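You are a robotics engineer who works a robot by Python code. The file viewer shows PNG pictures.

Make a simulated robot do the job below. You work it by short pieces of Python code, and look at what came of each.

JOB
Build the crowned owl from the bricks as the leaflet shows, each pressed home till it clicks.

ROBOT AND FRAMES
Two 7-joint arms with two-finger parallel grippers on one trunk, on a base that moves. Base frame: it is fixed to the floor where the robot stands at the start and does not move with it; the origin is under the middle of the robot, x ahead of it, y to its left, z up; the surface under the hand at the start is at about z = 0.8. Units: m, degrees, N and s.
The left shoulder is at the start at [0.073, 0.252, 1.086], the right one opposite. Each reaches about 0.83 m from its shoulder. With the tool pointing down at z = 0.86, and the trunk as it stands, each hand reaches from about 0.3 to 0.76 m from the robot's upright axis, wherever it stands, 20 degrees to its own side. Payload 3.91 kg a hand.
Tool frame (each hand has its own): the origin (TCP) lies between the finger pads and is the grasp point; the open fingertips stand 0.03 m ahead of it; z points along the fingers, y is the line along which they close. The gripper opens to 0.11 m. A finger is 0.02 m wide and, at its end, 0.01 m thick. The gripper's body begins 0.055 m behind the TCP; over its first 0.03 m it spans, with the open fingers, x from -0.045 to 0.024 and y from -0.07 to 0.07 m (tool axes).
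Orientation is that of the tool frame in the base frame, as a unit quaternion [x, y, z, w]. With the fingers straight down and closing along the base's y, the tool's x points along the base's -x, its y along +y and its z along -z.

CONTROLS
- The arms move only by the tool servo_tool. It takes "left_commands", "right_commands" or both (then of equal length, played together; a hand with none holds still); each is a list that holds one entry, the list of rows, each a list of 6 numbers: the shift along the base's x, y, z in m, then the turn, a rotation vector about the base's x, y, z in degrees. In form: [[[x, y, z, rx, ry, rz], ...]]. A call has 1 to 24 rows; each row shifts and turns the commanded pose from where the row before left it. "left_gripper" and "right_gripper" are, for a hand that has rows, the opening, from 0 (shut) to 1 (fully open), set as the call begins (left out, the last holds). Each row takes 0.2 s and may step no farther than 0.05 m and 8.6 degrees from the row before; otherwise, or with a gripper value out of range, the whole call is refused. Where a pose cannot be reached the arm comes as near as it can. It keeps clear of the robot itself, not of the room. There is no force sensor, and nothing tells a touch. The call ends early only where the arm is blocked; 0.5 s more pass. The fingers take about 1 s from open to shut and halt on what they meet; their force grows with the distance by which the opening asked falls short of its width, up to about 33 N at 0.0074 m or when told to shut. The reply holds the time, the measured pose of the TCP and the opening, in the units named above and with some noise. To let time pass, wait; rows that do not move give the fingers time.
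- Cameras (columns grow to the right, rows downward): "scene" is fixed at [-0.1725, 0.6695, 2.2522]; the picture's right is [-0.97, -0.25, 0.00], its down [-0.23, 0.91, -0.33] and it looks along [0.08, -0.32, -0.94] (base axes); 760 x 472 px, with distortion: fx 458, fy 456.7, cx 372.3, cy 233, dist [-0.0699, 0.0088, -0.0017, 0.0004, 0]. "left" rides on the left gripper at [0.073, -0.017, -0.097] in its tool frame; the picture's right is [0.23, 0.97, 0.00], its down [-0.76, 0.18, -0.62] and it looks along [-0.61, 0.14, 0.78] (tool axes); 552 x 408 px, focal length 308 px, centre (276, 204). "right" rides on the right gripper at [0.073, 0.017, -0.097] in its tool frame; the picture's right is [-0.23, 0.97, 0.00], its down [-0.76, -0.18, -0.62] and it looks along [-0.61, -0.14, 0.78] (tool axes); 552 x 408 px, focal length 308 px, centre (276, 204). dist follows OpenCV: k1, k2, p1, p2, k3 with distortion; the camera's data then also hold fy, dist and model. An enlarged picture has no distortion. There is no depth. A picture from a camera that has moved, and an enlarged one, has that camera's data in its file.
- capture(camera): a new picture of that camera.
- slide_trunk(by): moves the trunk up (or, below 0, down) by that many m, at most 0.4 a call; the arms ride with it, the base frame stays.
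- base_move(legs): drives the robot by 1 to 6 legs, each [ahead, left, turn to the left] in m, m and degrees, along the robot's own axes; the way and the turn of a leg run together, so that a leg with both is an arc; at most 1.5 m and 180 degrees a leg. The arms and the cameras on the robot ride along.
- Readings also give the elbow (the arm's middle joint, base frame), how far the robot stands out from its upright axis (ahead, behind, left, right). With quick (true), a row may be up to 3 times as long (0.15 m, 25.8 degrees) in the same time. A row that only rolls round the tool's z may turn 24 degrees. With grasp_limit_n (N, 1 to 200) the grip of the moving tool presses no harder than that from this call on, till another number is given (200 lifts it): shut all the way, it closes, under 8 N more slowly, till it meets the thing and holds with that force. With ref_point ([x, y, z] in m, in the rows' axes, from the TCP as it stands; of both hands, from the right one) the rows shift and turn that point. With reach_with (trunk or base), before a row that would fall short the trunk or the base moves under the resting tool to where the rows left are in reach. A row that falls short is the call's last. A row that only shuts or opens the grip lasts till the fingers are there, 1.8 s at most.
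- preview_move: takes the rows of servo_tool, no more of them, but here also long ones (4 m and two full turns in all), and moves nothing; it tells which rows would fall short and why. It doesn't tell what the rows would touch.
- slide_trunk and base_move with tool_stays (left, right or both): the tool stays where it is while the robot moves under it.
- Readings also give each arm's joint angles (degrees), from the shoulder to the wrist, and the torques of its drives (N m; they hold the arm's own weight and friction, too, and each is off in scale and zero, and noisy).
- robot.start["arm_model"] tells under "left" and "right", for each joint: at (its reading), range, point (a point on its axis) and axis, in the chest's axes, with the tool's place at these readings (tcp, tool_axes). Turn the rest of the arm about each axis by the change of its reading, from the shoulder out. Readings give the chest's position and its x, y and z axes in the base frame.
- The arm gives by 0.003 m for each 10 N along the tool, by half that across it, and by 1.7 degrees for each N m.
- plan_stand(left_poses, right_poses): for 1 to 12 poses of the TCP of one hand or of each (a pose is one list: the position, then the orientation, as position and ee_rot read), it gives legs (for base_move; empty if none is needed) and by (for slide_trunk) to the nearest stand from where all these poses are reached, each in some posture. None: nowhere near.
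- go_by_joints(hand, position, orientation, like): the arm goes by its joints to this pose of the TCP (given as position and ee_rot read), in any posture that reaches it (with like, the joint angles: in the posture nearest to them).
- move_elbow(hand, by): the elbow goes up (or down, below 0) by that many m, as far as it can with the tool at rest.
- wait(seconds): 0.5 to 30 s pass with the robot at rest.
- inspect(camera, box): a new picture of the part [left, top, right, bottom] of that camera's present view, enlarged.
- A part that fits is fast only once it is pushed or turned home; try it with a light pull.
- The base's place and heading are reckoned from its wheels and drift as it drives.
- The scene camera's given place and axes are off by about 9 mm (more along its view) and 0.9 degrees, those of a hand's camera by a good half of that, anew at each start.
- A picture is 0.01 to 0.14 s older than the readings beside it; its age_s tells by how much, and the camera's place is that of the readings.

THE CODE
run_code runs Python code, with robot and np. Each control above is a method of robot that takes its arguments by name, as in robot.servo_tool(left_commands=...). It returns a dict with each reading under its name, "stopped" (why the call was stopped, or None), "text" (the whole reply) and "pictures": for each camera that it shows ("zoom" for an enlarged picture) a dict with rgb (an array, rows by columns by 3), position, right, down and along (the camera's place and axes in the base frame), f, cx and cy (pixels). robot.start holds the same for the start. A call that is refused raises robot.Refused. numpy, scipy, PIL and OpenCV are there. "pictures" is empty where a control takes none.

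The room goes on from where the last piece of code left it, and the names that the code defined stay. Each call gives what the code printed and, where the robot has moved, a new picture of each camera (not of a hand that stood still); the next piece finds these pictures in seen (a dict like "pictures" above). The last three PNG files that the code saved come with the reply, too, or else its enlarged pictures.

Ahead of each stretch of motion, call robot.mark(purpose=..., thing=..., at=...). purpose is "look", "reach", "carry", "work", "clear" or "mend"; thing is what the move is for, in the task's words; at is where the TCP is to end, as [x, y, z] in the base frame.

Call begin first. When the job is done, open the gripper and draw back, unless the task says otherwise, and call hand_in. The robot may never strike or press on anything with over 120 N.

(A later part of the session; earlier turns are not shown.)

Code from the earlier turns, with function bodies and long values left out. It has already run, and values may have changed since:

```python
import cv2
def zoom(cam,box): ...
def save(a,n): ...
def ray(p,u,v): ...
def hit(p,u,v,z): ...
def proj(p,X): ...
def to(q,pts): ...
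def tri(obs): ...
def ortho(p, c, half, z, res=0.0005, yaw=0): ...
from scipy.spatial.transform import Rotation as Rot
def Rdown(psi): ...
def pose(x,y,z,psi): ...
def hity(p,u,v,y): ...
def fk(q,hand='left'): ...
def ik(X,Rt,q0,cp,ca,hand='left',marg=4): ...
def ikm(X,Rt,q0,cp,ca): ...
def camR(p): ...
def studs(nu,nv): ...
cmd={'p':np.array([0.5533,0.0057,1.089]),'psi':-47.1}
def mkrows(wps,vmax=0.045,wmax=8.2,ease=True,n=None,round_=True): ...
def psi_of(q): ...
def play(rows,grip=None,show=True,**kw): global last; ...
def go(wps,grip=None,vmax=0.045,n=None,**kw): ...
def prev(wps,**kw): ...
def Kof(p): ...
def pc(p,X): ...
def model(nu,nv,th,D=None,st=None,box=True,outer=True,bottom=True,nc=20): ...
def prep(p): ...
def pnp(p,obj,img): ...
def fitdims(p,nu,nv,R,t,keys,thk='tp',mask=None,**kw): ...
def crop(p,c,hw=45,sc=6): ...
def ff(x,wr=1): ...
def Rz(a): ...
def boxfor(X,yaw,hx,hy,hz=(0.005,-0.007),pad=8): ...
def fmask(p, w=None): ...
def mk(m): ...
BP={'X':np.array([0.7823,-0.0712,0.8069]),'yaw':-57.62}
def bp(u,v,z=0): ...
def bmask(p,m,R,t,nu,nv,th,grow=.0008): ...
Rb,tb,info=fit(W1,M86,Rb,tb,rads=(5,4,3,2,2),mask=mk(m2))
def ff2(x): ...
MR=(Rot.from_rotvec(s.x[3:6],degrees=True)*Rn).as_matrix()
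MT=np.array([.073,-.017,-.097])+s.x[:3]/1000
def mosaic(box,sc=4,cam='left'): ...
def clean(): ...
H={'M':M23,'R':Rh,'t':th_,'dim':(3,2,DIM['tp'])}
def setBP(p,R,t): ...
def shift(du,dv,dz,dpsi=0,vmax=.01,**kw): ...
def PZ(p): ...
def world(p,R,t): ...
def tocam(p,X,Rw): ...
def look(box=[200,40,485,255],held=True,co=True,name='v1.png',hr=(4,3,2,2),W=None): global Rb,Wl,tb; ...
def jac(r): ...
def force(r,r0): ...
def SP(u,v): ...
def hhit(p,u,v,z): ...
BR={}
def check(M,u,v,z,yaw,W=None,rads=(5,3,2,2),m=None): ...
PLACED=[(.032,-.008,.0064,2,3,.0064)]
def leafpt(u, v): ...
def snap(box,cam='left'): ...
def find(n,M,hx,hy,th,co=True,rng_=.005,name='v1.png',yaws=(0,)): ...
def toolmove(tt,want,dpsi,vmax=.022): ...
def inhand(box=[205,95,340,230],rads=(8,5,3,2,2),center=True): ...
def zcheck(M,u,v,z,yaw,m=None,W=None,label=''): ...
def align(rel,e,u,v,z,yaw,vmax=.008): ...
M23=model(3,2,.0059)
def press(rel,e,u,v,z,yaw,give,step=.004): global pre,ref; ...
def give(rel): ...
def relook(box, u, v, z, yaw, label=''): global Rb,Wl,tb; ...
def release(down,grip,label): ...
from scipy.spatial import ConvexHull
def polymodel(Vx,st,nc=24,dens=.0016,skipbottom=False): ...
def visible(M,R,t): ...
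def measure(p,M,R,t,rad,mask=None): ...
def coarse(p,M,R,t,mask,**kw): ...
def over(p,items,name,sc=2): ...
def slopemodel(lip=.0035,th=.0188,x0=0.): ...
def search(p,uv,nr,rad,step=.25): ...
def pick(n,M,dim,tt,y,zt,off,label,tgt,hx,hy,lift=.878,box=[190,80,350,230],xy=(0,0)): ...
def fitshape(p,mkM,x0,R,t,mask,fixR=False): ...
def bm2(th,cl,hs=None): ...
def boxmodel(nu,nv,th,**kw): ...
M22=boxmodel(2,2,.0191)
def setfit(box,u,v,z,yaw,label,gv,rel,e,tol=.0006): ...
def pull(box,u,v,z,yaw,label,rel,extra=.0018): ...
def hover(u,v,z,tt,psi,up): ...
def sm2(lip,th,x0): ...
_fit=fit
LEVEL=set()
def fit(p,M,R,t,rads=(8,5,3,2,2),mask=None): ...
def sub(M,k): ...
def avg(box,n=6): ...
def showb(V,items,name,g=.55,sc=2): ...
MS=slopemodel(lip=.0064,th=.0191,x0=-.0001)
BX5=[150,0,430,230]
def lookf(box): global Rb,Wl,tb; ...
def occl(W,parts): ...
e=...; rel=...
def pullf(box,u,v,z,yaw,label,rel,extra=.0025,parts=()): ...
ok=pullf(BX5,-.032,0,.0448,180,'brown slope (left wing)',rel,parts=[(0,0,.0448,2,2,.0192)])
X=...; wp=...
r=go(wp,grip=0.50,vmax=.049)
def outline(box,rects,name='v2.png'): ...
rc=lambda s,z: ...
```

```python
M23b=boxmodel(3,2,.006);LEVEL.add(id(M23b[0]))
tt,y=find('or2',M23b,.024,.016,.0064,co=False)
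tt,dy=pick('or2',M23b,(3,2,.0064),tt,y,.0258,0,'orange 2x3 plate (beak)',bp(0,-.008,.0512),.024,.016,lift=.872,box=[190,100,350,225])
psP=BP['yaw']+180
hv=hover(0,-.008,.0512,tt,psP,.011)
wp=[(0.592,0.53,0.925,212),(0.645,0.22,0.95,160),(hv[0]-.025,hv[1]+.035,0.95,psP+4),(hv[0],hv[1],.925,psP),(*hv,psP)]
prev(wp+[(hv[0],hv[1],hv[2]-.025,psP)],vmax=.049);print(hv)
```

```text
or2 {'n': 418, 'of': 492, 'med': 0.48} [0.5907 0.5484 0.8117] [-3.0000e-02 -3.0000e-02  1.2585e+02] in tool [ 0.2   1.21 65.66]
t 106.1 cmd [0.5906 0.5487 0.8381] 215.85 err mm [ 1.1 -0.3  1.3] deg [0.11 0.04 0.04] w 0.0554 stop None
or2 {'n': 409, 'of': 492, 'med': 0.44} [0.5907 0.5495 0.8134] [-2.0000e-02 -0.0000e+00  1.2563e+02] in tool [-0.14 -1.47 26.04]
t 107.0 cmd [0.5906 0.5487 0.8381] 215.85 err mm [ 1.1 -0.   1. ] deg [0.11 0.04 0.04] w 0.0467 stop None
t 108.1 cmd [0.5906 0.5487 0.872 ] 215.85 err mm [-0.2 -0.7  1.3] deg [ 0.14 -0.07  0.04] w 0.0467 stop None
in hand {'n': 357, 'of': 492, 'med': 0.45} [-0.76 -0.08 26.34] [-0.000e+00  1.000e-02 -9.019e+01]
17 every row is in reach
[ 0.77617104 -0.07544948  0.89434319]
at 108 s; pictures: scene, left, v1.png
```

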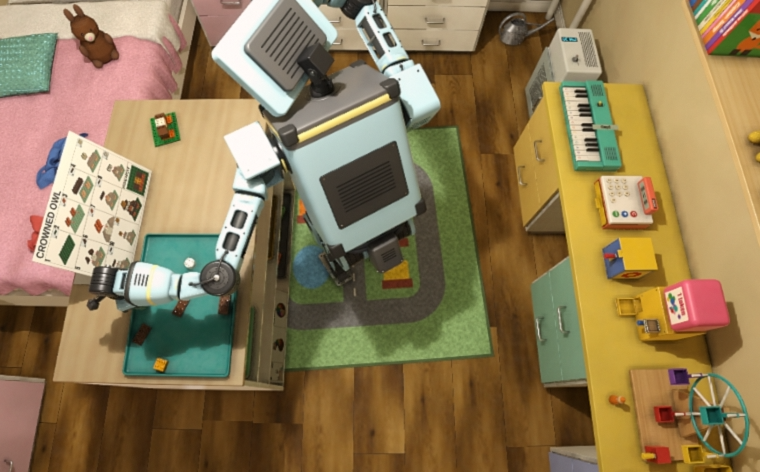

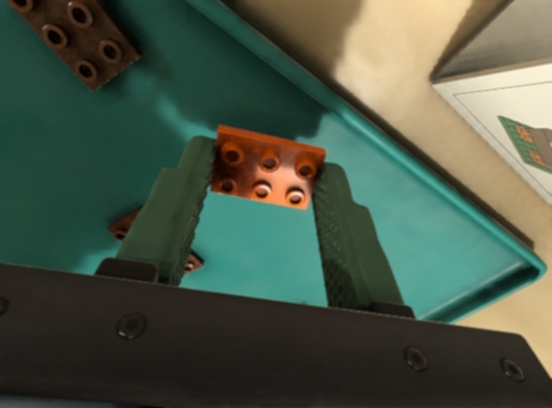

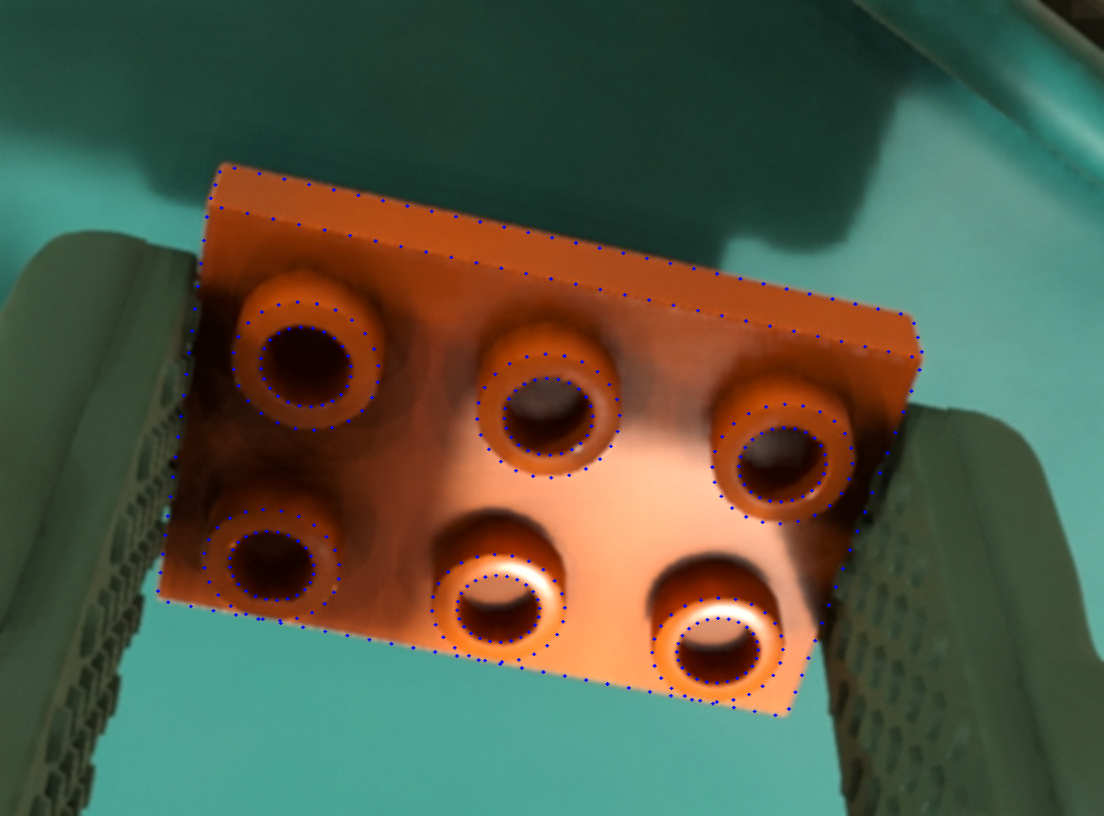

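```python
r=go(wp,vmax=.049);print(r['left_joint angles'],r['left_elbow'])
BX6=[130,0,420,240]
rel,e=look(box=BX6)
```

```text
t 111.7 cmd [ 0.7762 -0.0754  0.8943] 121.64 err mm [ 0.2 -1.2  1.5] deg [-0.26  0.01 -0.05] w 0.0467 stop None
[-48.1, 118.1, 73.6, 80.1, -83.5, 84.3, 5.8] [0.6187, 0.1878, 1.1144]
held {'n': 352, 'of': 492, 'med': 0.47} in tool [-0.7  -0.1  26.22]
base {'n': 705, 'of': 2200, 'med': 0.36} [ 0.7829 -0.0708  0.8061] [  0.18   0.12 -58.24]
held rel base [ 0.63 -8.29 63.49] [-0.15  0.17 89.69]
at 112 s; pictures: scene, left, v1.png
```

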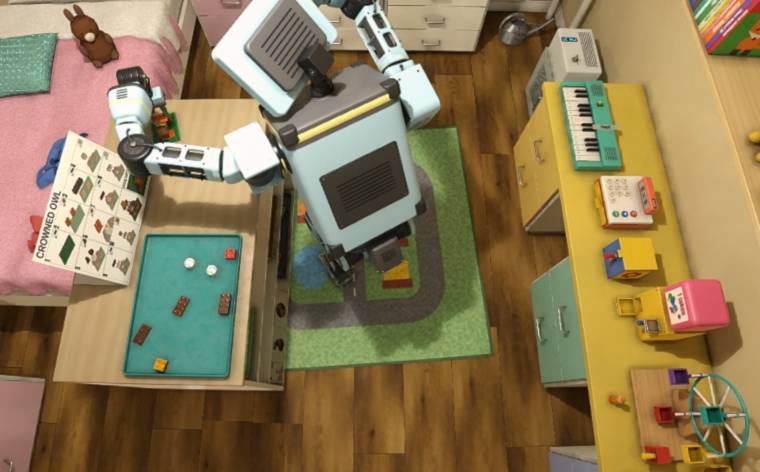

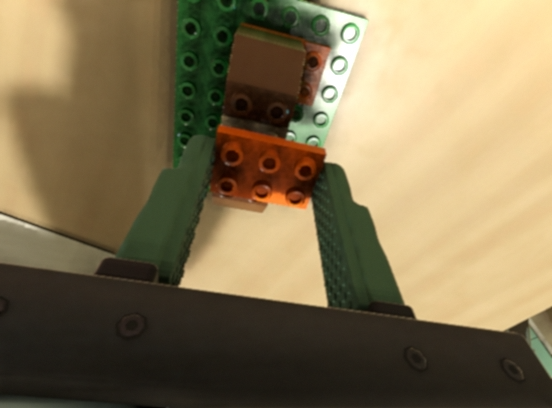

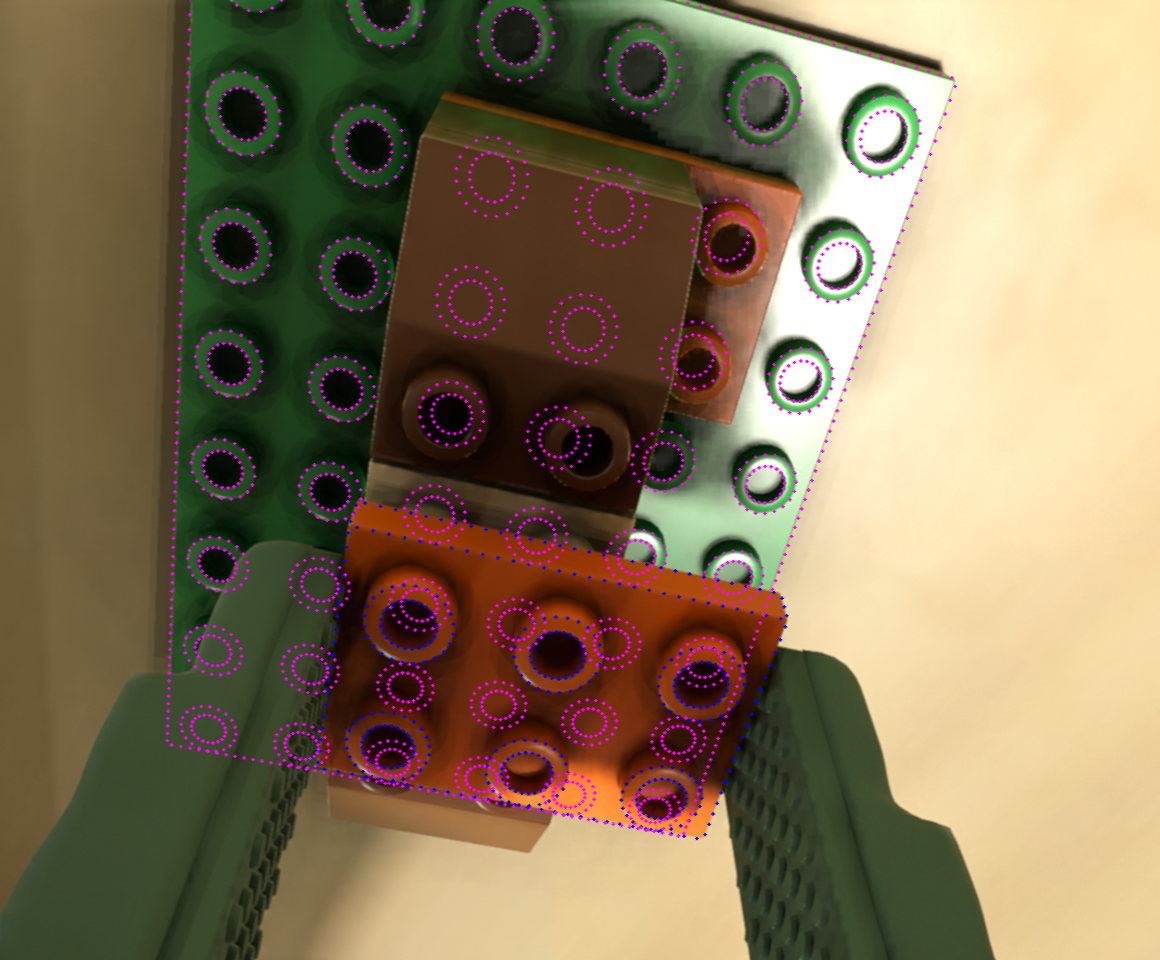

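```python
rel,e=setfit(BX6,0,-.008,.0512,90,'orange 2x3 plate (beak)',.0095,rel,e,tol=.0007)
```

```text
t 112.3 cmd [ 0.7761 -0.0748  0.8874] 121.96 err mm [ 0.2 -1.5  0.3] deg [-0.1   0.06 -0.37] w 0.0467 stop None
held {'n': 356, 'of': 492, 'med': 0.44} in tool [-0.72 -0.1  26.23]
base {'n': 706, 'of': 2200, 'med': 0.41} [ 0.783 -0.072  0.806] [  0.33  -0.14 -57.99]
held rel base [-0.44 -7.51 55.49] [ 0.12  0.33 89.75]
t 113.8 cmd [ 0.7759 -0.0754  0.8736] 122.21 err mm [-0.   0.8  9.4] deg [-0.27 -0.25 -0.21] w 0.0467 stop None
force [-1.  5. 24.]
base {'n': 680, 'of': 2200, 'med': 0.38} [ 0.7825 -0.0697  0.8059] [-3.000e-02  1.200e-01 -5.805e+01]
 part {'n': 364, 'of': 492, 'med': 0.45} in tool [-0.55 -0.11 25.9 ] rel [ 2.000e-02 -8.150e+00  5.117e+01] [-1.300e-01 -4.000e-02  9.011e+01] due [0, -8.0, 51.2]
give 0.009470168222173038
orange 2x3 plate (beak) z 51.11 (due 51.2) n 334 med 0.68
at 114 s; pictures: scene, left, v1.png
```

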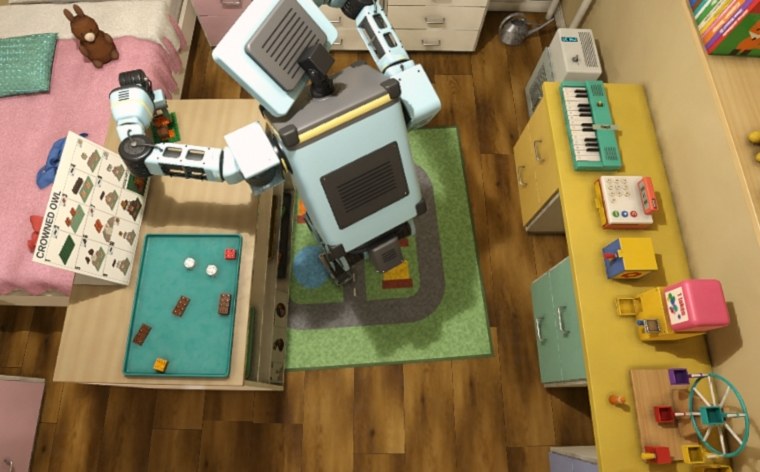

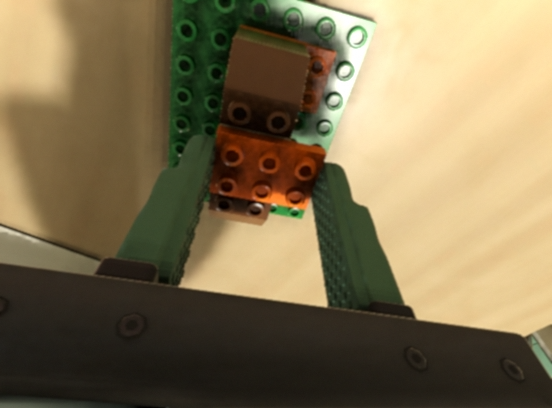

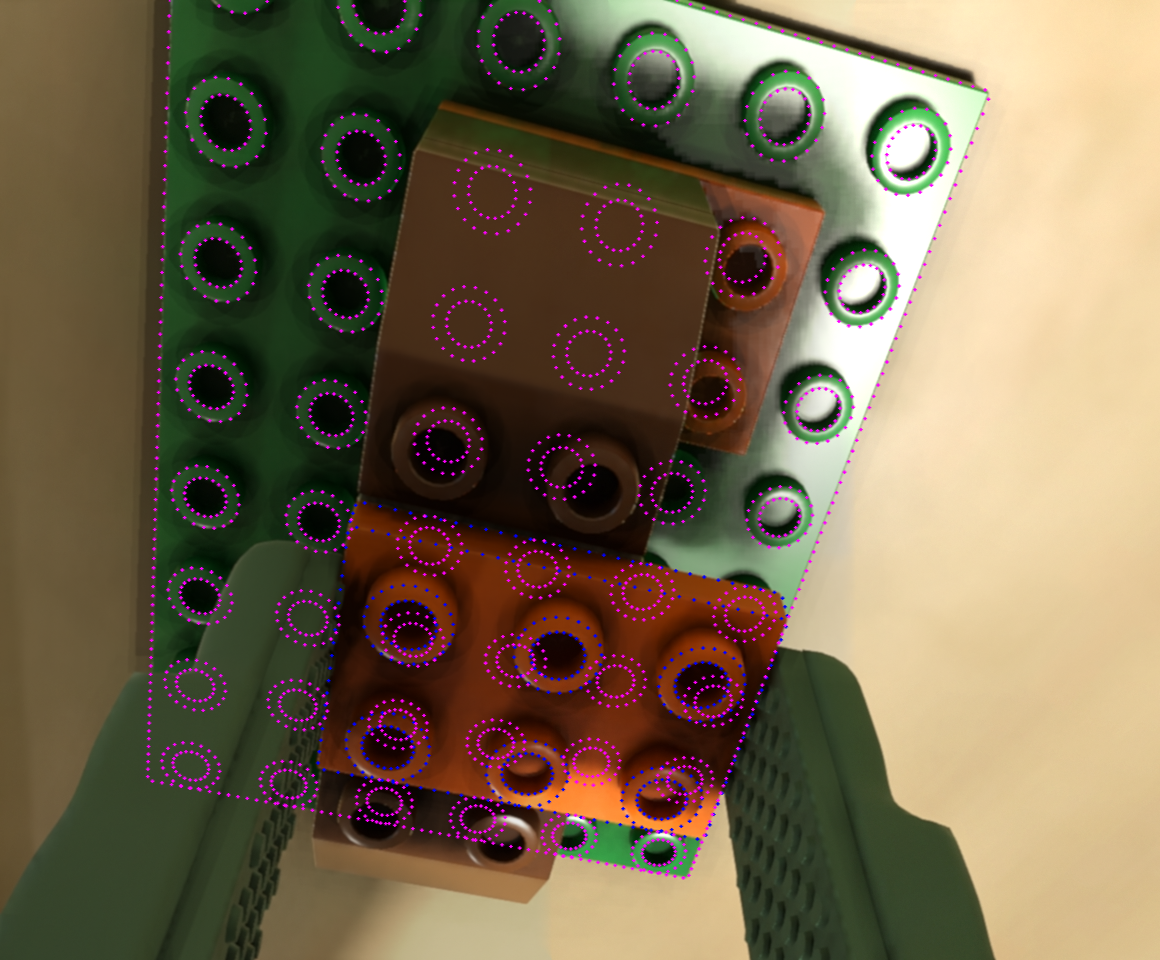

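```python
ok=pull(BX6,0,-.008,.0512,90,'orange 2x3 plate (beak)',rel,extra=.0024)
if ok:
    release(.003,0.66,'orange 2x3 plate (beak)');PLACED.append((0,-.008,.0512,2,3,.0064))
    X,y=BR['p1'];ps=y+90;c0=cmd['p']
    wp=[(c0[0],c0[1],0.935,cmd['psi']),(0.70,0.05,0.95,128),(0.63,0.25,0.935,145),(X[0]+.02,X[1]-.035,0.92,ps-3),(X[0],X[1],0.878,ps)]
    print(np.round(mkrows(wp,vmax=.049)[:3],4));prev(wp+[(X[0],X[1],0.836,ps)],vmax=.049)
```

```text
t 114.7 cmd [ 0.7759 -0.0754  0.8854] 122.21 err mm [0.8 0.4 0.2] deg [-0.2   0.11 -0.21] w 0.0467 stop None
base {'n': 724, 'of': 2200, 'med': 0.37} [ 0.7833 -0.0701  0.8085] [  0.     0.11 -58.04]
 part {'n': 363, 'of': 492, 'med': 0.41} in tool [-0.54 -0.11 25.89] rel [ 4.000e-02 -8.140e+00  5.123e+01] [-1.200e-01 -1.000e-02  9.011e+01] due [0, -8.0, 51.2]
orange 2x3 plate (beak) z 51.16 (due 51.2) n 342 med 0.67
holds
t 115.3 cmd [ 0.7759 -0.0754  0.8824] 122.21 err mm [ 0.1 -1.2  0.9] deg [-0.2   0.11 -0.21] w 0.0467 stop None
t 116.1 cmd [ 0.7759 -0.0754  0.8824] 122.21 err mm [-0.5 -0.3  0.8] deg [-0.2   0.11 -0.21] w 0.0727 stop None
[[-1.0000e-04  2.0000e-04  2.3500e-02  0.0000e+00  0.0000e+00  1.1300e-02]
 [-1.6700e-02  2.7500e-02  2.9500e-02  0.0000e+00  0.0000e+00  1.2707e+00]
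 [-2.4000e-02  3.9700e-02  7.6000e-03  0.0000e+00  0.0000e+00  1.8353e+00]]
18 every row is in reach
at 116 s; pictures: scene, left, v1.png
```

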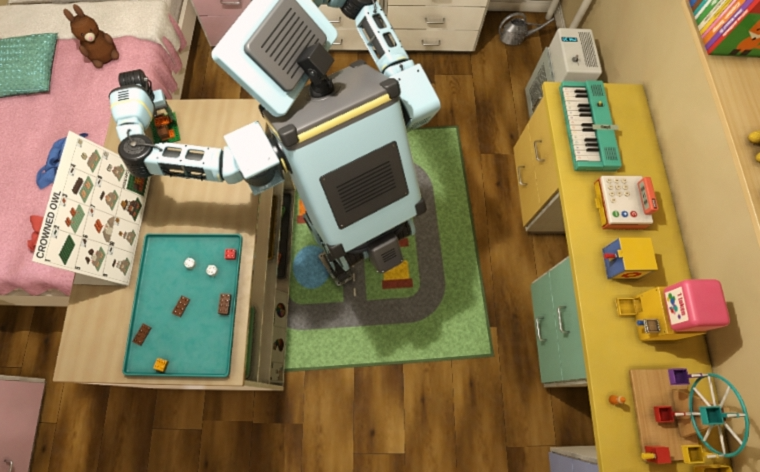

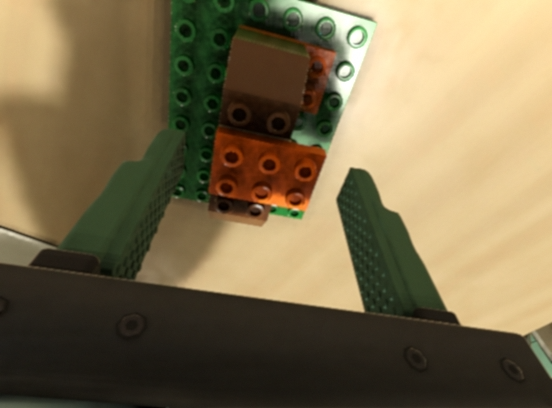

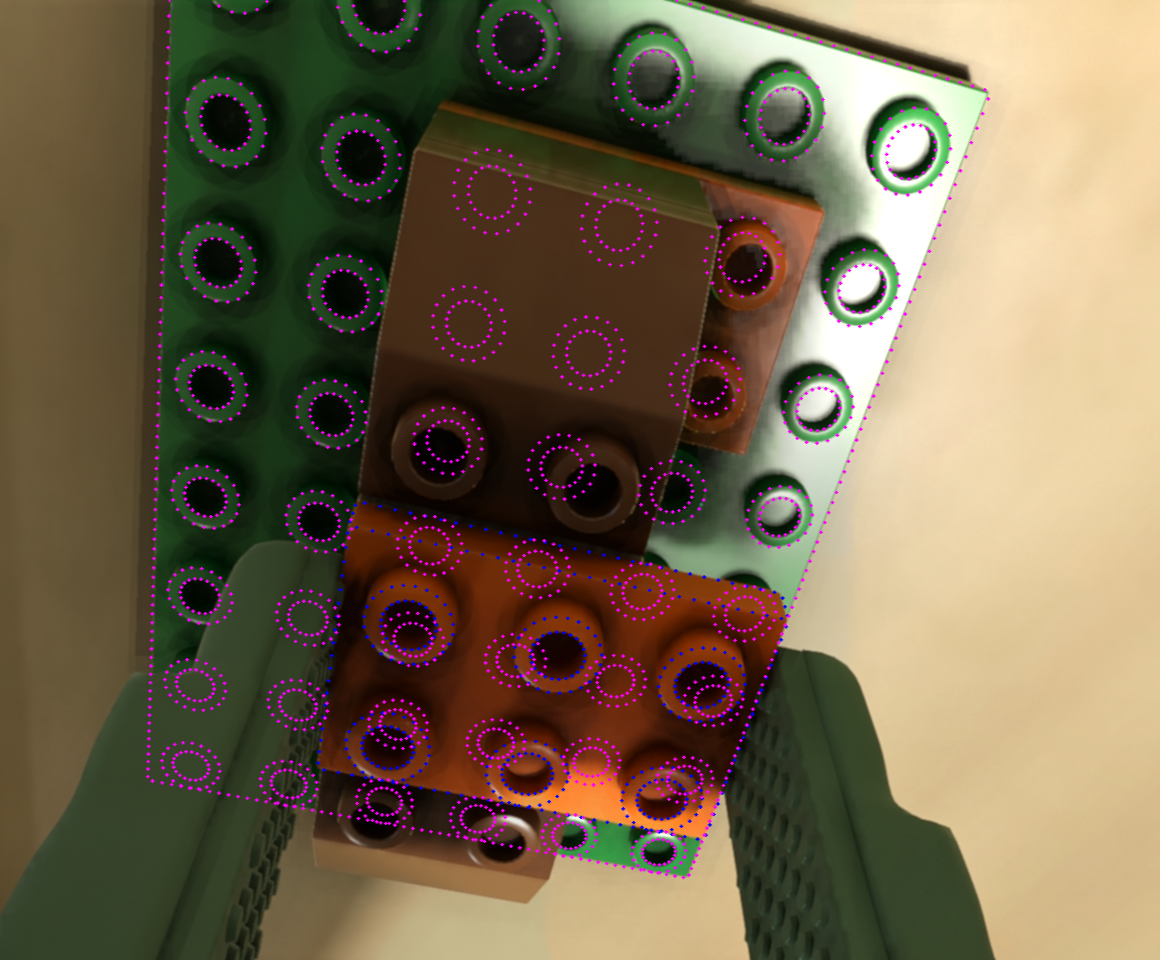

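```python
robot.mark(purpose='reach',thing='brown 2x4 plate (under the eyes)',at=[float(X[0]),float(X[1]),0.839])
r=go(wp,vmax=.049);print(r['left_joint angles'],r['left_elbow'])
M24=boxmodel(4,2,.006);LEVEL.add(id(M24[0]))
tt,y=find('p1',M24,.032,.016,.0064)
```

```text
t 120.0 cmd [0.4746 0.536  0.878 ] 171.45 err mm [ 0.5  0.8 -0.2] deg [-0.23  0.02 -0.06] w 0.0727 stop None
[-48.8, 18.9, 92.2, 102.0, -98.4, 97.6, -21.3] [0.1855, 0.4412, 1.0339]
p1 {'n': 541, 'of': 628, 'med': 0.34} [0.4748 0.5364 0.8119] [-3.000e-02 -3.000e-02  8.076e+01] in tool [-0.25  0.48 65.9 ]
at 120 s; pictures: scene, left, v1.png
```

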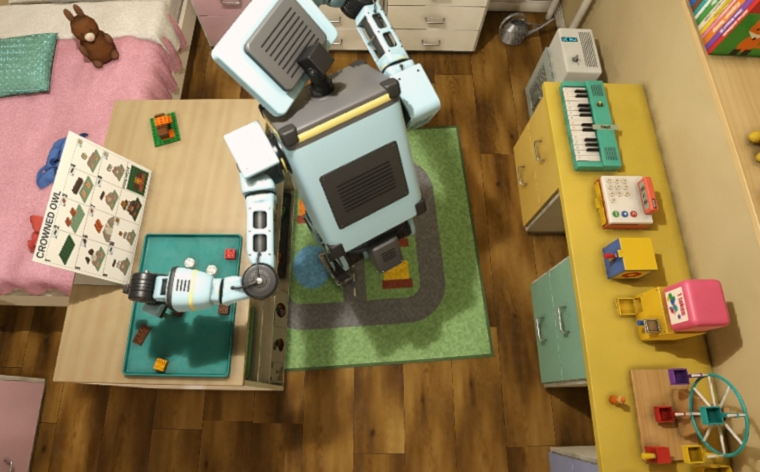

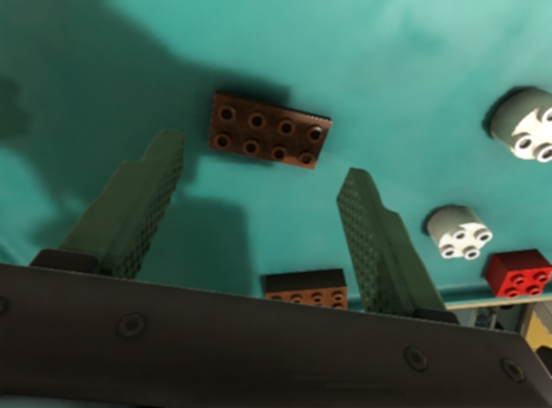

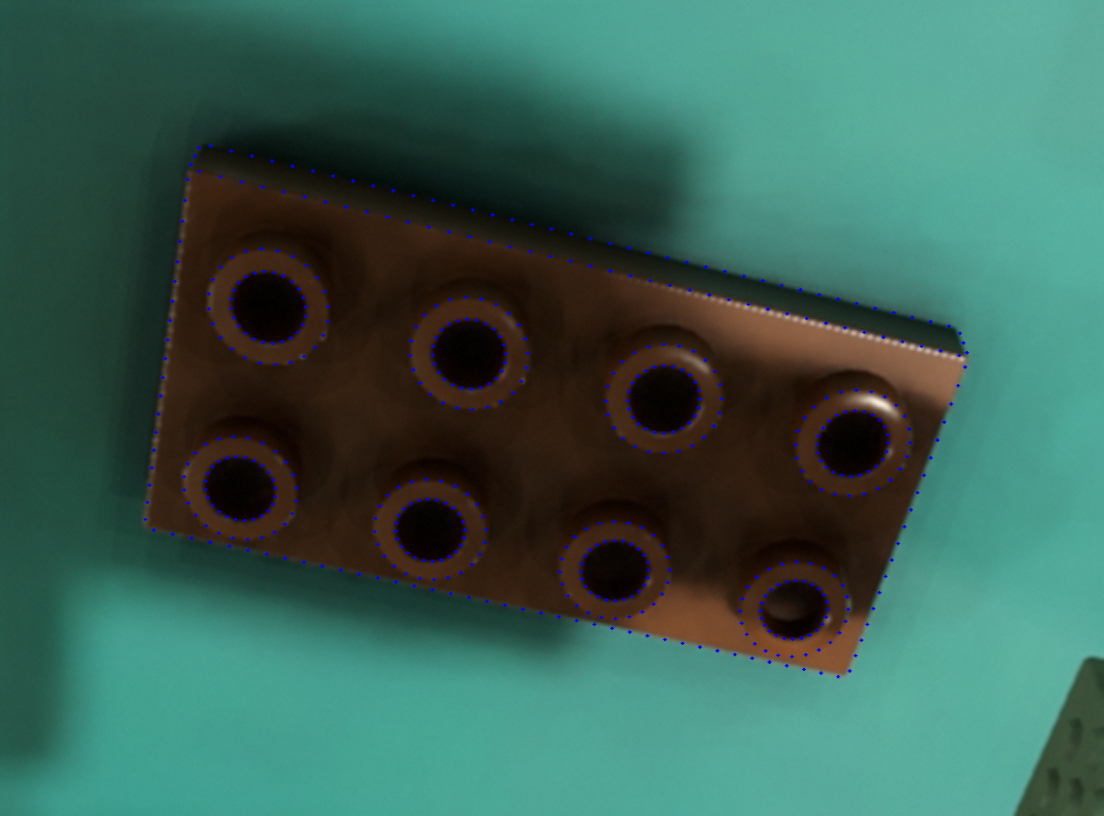

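```python
tt,dy=pick('p1',M24,(4,2,.0064),tt,y,.0255,0,'brown 2x4 plate (under the eyes)',bp(0,0,.0576),.032,.016,lift=.872,box=[175,100,365,230])
psF=BP['yaw']+90
hv=hover(0,0,.0576,tt,psF,.011)
wp=[(0.485,0.52,0.925,163),(0.63,0.25,0.955,105),(hv[0]-.025,hv[1]+.04,0.96,psF+8),(hv[0],hv[1],.93,psF),(*hv,psF)]
prev(wp+[(hv[0],hv[1],hv[2]-.025,psF)],vmax=.049);print(hv)
```

```text
t 121.0 cmd [0.4743 0.5356 0.8376] 170.76 err mm [0.6 0.1 1.3] deg [-0.23  0.02  0.06] w 0.0727 stop None
p1 {'n': 531, 'of': 628, 'med': 0.39} [0.4755 0.5364 0.8133] [-1.000e-02 -4.000e-02  8.061e+01] in tool [ 0.45 -0.75 25.64]
t 122.0 cmd [0.4743 0.5356 0.8376] 170.76 err mm [0.5 0.1 1.3] deg [-0.23  0.02  0.06] w 0.0625 stop None
t 123.0 cmd [0.4743 0.5356 0.872 ] 170.76 err mm [ 0.7 -1.1  1.4] deg [-0.23  0.02  0.06] w 0.0625 stop None
in hand {'n': 489, 'of': 628, 'med': 0.4} [ 0.48 -0.09 25.88] [-3.000e-02 -3.000e-02 -9.012e+01]
20 every row is in reach
[ 0.78301202 -0.07023485  0.90028456]
at 123 s; pictures: scene, left, v1.png
```

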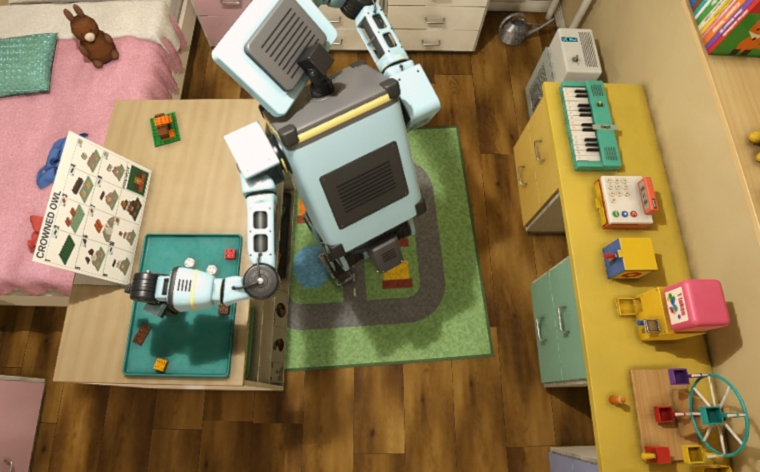

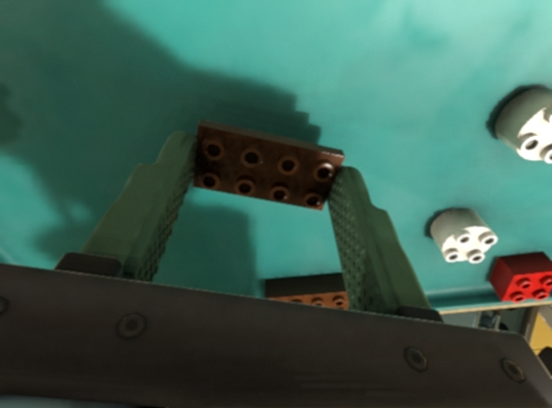

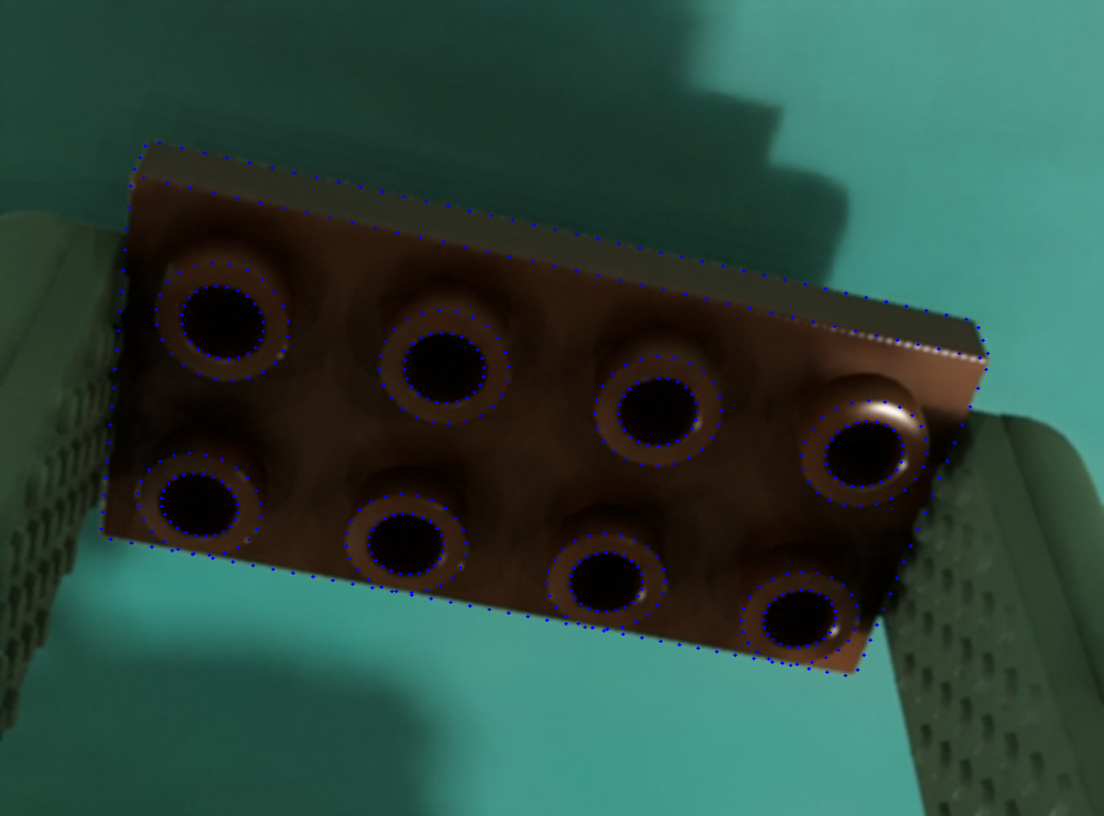

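```python
r=go(wp,vmax=.049);print(r['left_joint angles'],r['left_elbow'])
BX7=[130,0,430,230]
rel,e=look(box=BX7)
```

```text
t 127.5 cmd [ 0.783  -0.0702  0.9003] 31.96 err mm [-0.1  0.7  1.8] deg [-0.08 -0.14 -0.53] w 0.0625 stop None
[-50.1, 117.5, 77.3, 79.0, -84.9, 86.2, -85.4] [0.6157, 0.19, 1.1095]
held {'n': 468, 'of': 628, 'med': 0.38} in tool [ 0.69 -0.08 25.63]
base {'n': 565, 'of': 2200, 'med': 0.49} [ 0.7826 -0.07    0.8058] [ -0.44   0.25 -57.8 ]
BASE FIT DOUBTFUL
held rel base [-0.49 -0.69 70.68] [ 0.45 -0.26 -0.34]
at 127 s; pictures: scene, left, v1.png
```

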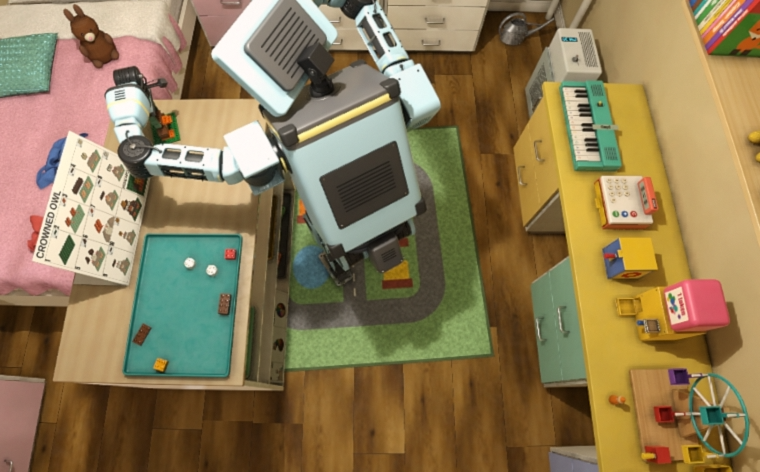

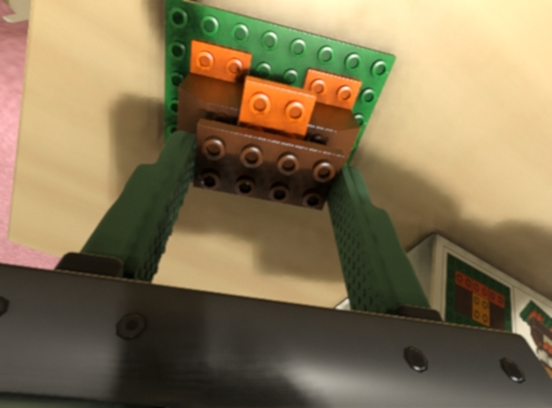

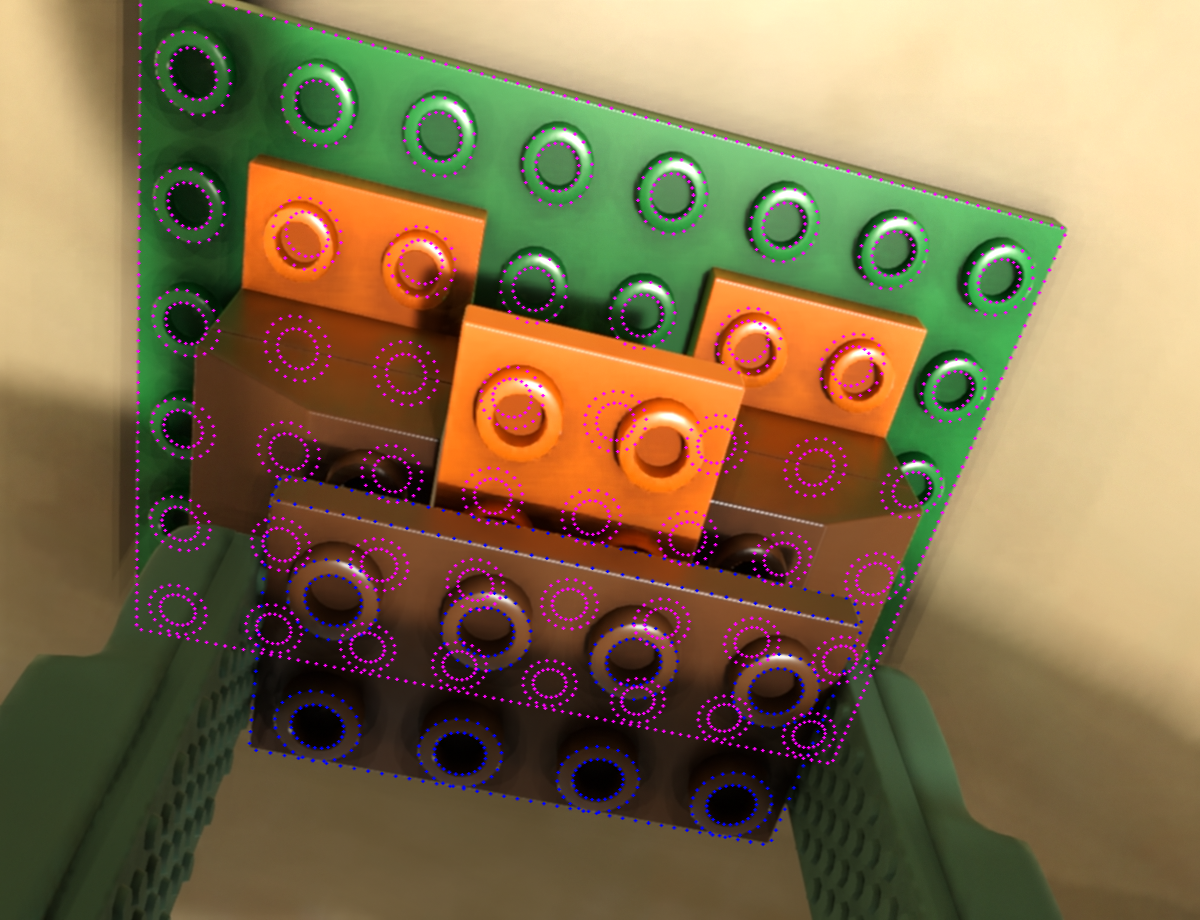

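```python
def roundmodel(r=.0158,th=.0191,n=60):
    P,Tn,kind,N=polymodel([[a*.01,b*.01,c] for a in(-1,1) for b in(-1,1) for c in(0,-.01)],studs(2,2))
    k=kind<2;P,Tn,kind,N=P[k],Tn[k],kind[k],N[k]
    a=np.arange(n)*2*np.pi/n;c,s=np.cos(a),np.sin(a);z=0*a
    top=np.c_[r*c,r*s,z];keep=np.min(np.linalg.norm(top[:,None,:2]-studs(2,2)[None],axis=2),1)>.0056
    nr=np.c_[c,s,z];up=np.c_[z,z,z+1];tn=np.c_[-s,c,z]
    return (np.vstack([P,top[keep],(top-[0,0,th])[keep]]),np.vstack([Tn,tn[keep],tn[keep]]),np.r_[kind,[2]*(2*keep.sum())],np.vstack([N,np.stack([nr,up],1)[keep],np.stack([nr,-up],1)[keep]]))
def boxV(nu,nv,th): return np.array([[a*(nu*.008-.0002),b*(nv*.008-.0002),c] for a in(-1,1) for b in(-1,1) for c in(0,-th)])
slopeV=np.array([[x,s*.0158,z] for s in(-1,1) for x,z in((-.0158,0),(0,0),(.0158,-.0128),(.0158,-.0192),(-.0158,-.0192))])
a_=np.arange(16)*np.pi/8;roundV=np.array([[.0158*np.cos(a),.0158*np.sin(a),z] for a in a_ for z in(0,-.0192)])
a_=np.arange(8)*np.pi/4;studV=np.array([[.0049*np.cos(a),.0049*np.sin(a),z] for a in a_ for z in(0,.004)])
studE=np.unique(ConvexHull(studV).equations.round(7),axis=0)
MRd=roundmodel()
ASM=[]
def addpart(name,M,Vx,st,u,v,z,yaw): ASM.append(dict(name=name,M=M,V=Vx,st=st,p=np.array([u,v,z]),yaw=yaw))
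M86b=boxmodel(8,6,.006,skipbottom=True)
addpart('base',M86b,boxV(8,6,.0064),studs(8,6),0,0,0,0)
addpart('foot R',M23b,boxV(3,2,.0064),studs(3,2),.032,-.008,.0064,90);addpart('foot L',M23b,boxV(3,2,.0064),studs(3,2),-.032,-.008,.0064,90)
addpart('body',boxmodel(6,2,.0191),boxV(6,2,.0192),studs(6,2),0,0,.0256,0);addpart('tan',M22,boxV(2,2,.0192),studs(2,2),0,0,.0448,0)
sst=np.array([(-.008,-.008),(-.008,.008)])
addpart('wing R',MS,slopeV,sst,.032,0,.0448,0);addpart('wing L',MS,slopeV,sst,-.032,0,.0448,180)
addpart('beak',M23b,boxV(3,2,.0064),studs(3,2),0,-.008,.0512,90)
def blocked(P,C,E,shr=.00035):
    d=C-P;num=-(P@E[:,:3].T+E[:,3]+shr);den=d@E[:,:3].T
    with np.errstate(divide='ignore',invalid='ignore'): t=num/den
    t0=np.where(den<0,t,0).max(1).clip(0);t1=np.where(den>0,t,1).min(1).clip(None,1)
    return (t0<t1)&~((abs(den)<1e-12)&(num<0)).any(1)
def asm(R,t,parts=None):
    C=-R.T@t;out=[[],[],[],[]];own=[]
    for i,a in enumerate(ASM):
        Q=Rz(a['yaw']);M=a['M'];out[0].append(M[0]@Q.T+a['p']);out[1].append(M[1]@Q.T);out[2].append(M[2]);out[3].append(M[3]@Q.T);own+=[i]*len(M[0])
    M=(np.vstack(out[0]),np.vstack(out[1]),np.concatenate(out[2]),np.vstack(out[3]));own=np.array(own)
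    ok=visible(M,R,t);M=sub(M,ok);own=own[ok];ok=np.ones(len(own),bool)
    for i,a in enumerate(ASM):
        Q=Rz(a['yaw']);E=np.unique(ConvexHull(a['V']@Q.T+a['p']).equations.round(7),axis=0)
        ok&=~(blocked(M[0],C,E,shr=-.0001)&(own!=i))|((M[2]==2)&~blocked(M[0],C,E,shr=.0003))
    M=sub(M,ok);own=own[ok];ok=np.ones(len(own),bool)
    for i,a in enumerate(ASM):
        for c in a['st']:
            o=Rz(a['yaw'])@np.r_[c,0]+a['p'];near=np.linalg.norm(M[0][:,:2]-o[:2],axis=1)<.05
            mine=(own==i)&(M[2]<2)&(np.linalg.norm(M[0][:,:2]-o[:2],axis=1)<.005)
            k=np.where(near&~mine)[0];ok[k]&=~blocked(M[0][k]-o,C-o,studE,shr=0)
    return sub(M,ok),own[ok]
def look2(box,W=None,held='fit',hm=None,rads=(5,4,3,2,2)):
    global Wl,Rb,tb,MA,OWN,HM
    W=W or mosaic(box);Wl=W;m=fmask(W);items=[]
    if held:
        if held=='fit':
            H['R'],H['t'],info=fit(W,H['M'],H['R'],H['t'],rads=(5,4,3,2,2),mask=mk(m if hm is None else hm));print('held',info,'in tool',((MT+MR@H['t'])*1000).round(2))
        m=bmask(W,m,H['R'],H['t'],*H['dim']);items.append((H['M'],H['R'],H['t']))
    HM=m
    Rb,tb=tocam(W,BP['X'],Rz(BP['yaw']));MA,OWN=asm(Rb,tb)
    tb=coarse(W,MA,Rb,tb,mk(m),rng_=.0028,zs=(-.002,-.001,0,.001,.002,.003));MA,OWN=asm(Rb,tb)
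    Rb,tb,info=_fit(W,MA,Rb,tb,rads=rads,mask=mk(m));X,e=world(W,Rb,tb);print('assembly',info,X.round(4),e.round(2))
    if info['med']<.65: BP['X'][:2]=X[:2];BP['yaw']=e[2]
    else: print('DOUBTFUL')
    uv=pc(W,MA[0]@Rb.T+tb);items.append((sub(MA,mk(m)(uv,0,0)),Rb,tb));over(W,items,'v1.png',sc=1)
    if held:
        rel=Rb.T@(H['t']-tb);e=Rot.from_matrix(Rb.T@H['R']).as_euler('xyz',degrees=True);print('held rel',(rel*1000).round(2),e.round(2));return rel,e
def allz(m=None):
    for i,a in enumerate(ASM):
        M=sub(MA,OWN==i);uv=pc(Wl,M[0]@Rb.T+tb);H_,W_=Wl['rgb'].shape[:2]
        k=mk(HM)(uv,0,0)&(uv[:,0]>4)&(uv[:,1]>4)&(uv[:,0]<W_-5)&(uv[:,1]<H_-5)
        if k.sum()>25: zcheck(sub(M,k),0,0,0,0,m=HM,label=a['name']+' dz')
BP['X'][2]=.8064
rel,e=look2(BX7,W=Wl);allz()
```

```text
held {'n': 468, 'of': 628, 'med': 0.38} in tool [ 0.69 -0.08 25.63]
assembly {'n': 1530, 'of': 2389, 'med': 0.53} [ 0.7824 -0.0701  0.8068] [-4.000e-02  1.100e-01 -5.782e+01]
held rel [-3.100e-01  3.000e-02  6.966e+01] [ 0.05 -0.13 -0.32]
base dz z -0.04 (due 0.0) n 829 med 0.64
foot R dz z -0.15 (due 0.0) n 157 med 0.40
foot L dz z -0.16 (due 0.0) n 154 med 0.33
body dz z 0.22 (due 0.0) n 91 med 0.15
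wing R dz z 0.25 (due 0.0) n 81 med 0.56
wing L dz z 0.08 (due 0.0) n 64 med 0.37
beak dz z -0.07 (due 0.0) n 157 med 0.50
at 127 s; pictures: v1.png
```

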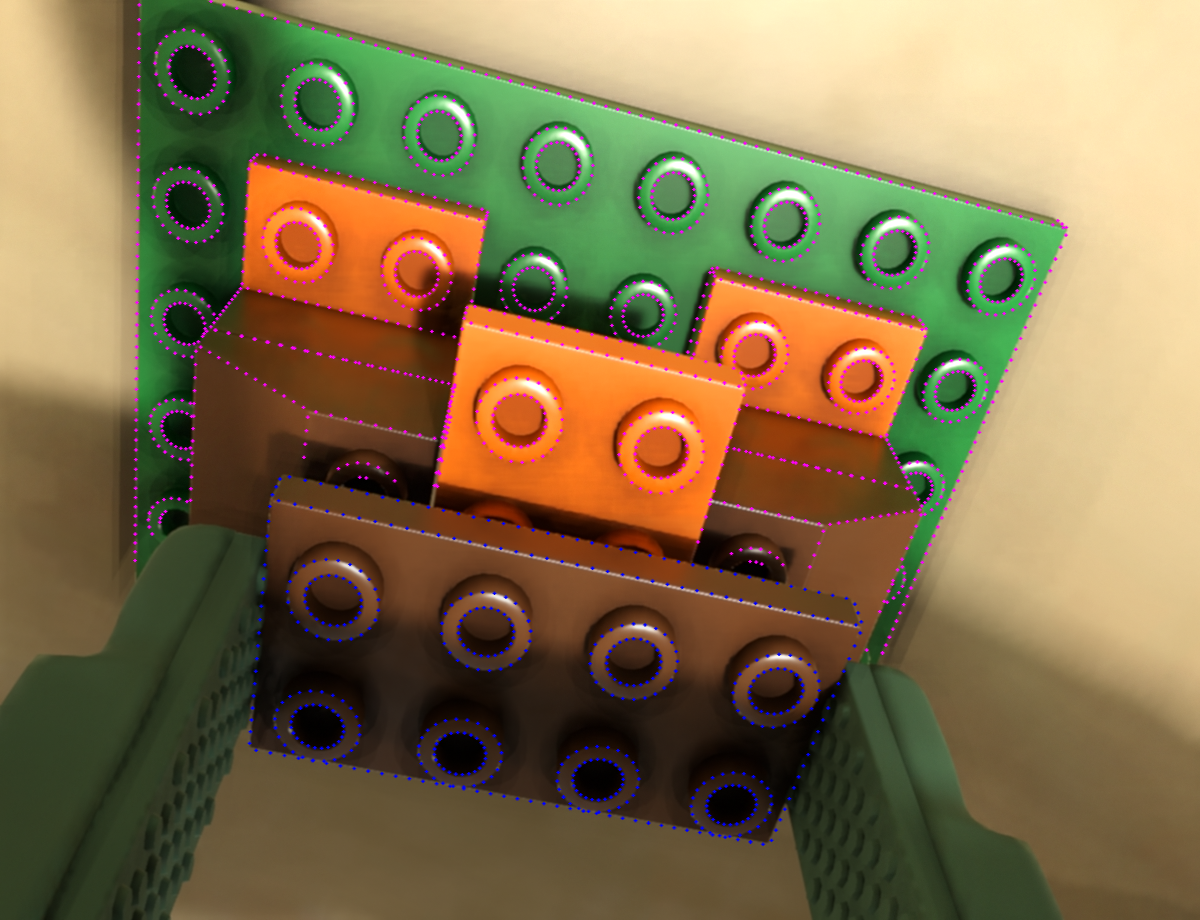

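```python
def setfit2(box,u,v,z,yaw,label,gv,rel,e,tol=.0007,held='fit'):
    align(rel,e,u,v,z+.0056,yaw)
    rel,e=look2(box,held=held)
    if max(abs(rel[0]-u),abs(rel[1]-v))>tol or abs((yaw-e[2]+45)%90-45)>.7 or abs(rel[2]-z-.0056)>.0014:
        print('NOT PRESSED');return rel,e,False
    return dopress(box,u,v,z,yaw,label,gv,rel,e,held)
def dopress(box,u,v,z,yaw,label,gv,rel,e,held='fit'):
    robot.mark(purpose='work',thing=label+': press home',at=[float(a) for a in cmd['p']-[0,0,rel[2]-z]])
    press(rel,e,u,v,z,yaw,gv)
    rel,e=look2(box,held=held);print('give',give(rel));zcheck(H['M'],u,v,z,e[2].round(-1),label=label)
    return rel,e,True
rel,e,done=setfit2(BX7,0,0,.0576,0,'brown 2x4 plate (under the eyes)',.0095,rel,e)
```

```text
t 128.1 cmd [ 0.7832 -0.0705  0.8938] 32.28 err mm [-0.3 -0.4  2.5] deg [-0.11 -0.03 -0.34] w 0.0625 stop None
held {'n': 469, 'of': 628, 'med': 0.38} in tool [ 0.68 -0.08 25.67]
assembly {'n': 1502, 'of': 2353, 'med': 0.57} [ 0.7824 -0.0719  0.8079] [-4.0e-02  4.0e-02 -5.8e+01]
held rel [-0.54  0.25 62.74] [ 0.03 -0.06  0.17]
t 129.4 cmd [ 0.7832 -0.0711  0.8792] 32.11 err mm [-0.4  0.3 11.2] deg [-0.33 -0.1   0.05] w 0.0625 stop None
force [-0.6  5.3 23.8]
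held {'n': 466, 'of': 628, 'med': 0.38} in tool [ 0.68 -0.07 25.66]
assembly {'n': 1502, 'of': 2350, 'med': 0.57} [ 0.7821 -0.071   0.8071] [-1.000e-02  2.800e-01 -5.814e+01]
held rel [-5.000e-02  1.000e-02  5.764e+01] [ 0.01 -0.3   0.15]
give 0.009541146054642125
brown 2x4 plate (under the eyes) z 57.63 (due 57.6) n 466 med 0.68
at 129 s; pictures: scene, left, v1.png
```

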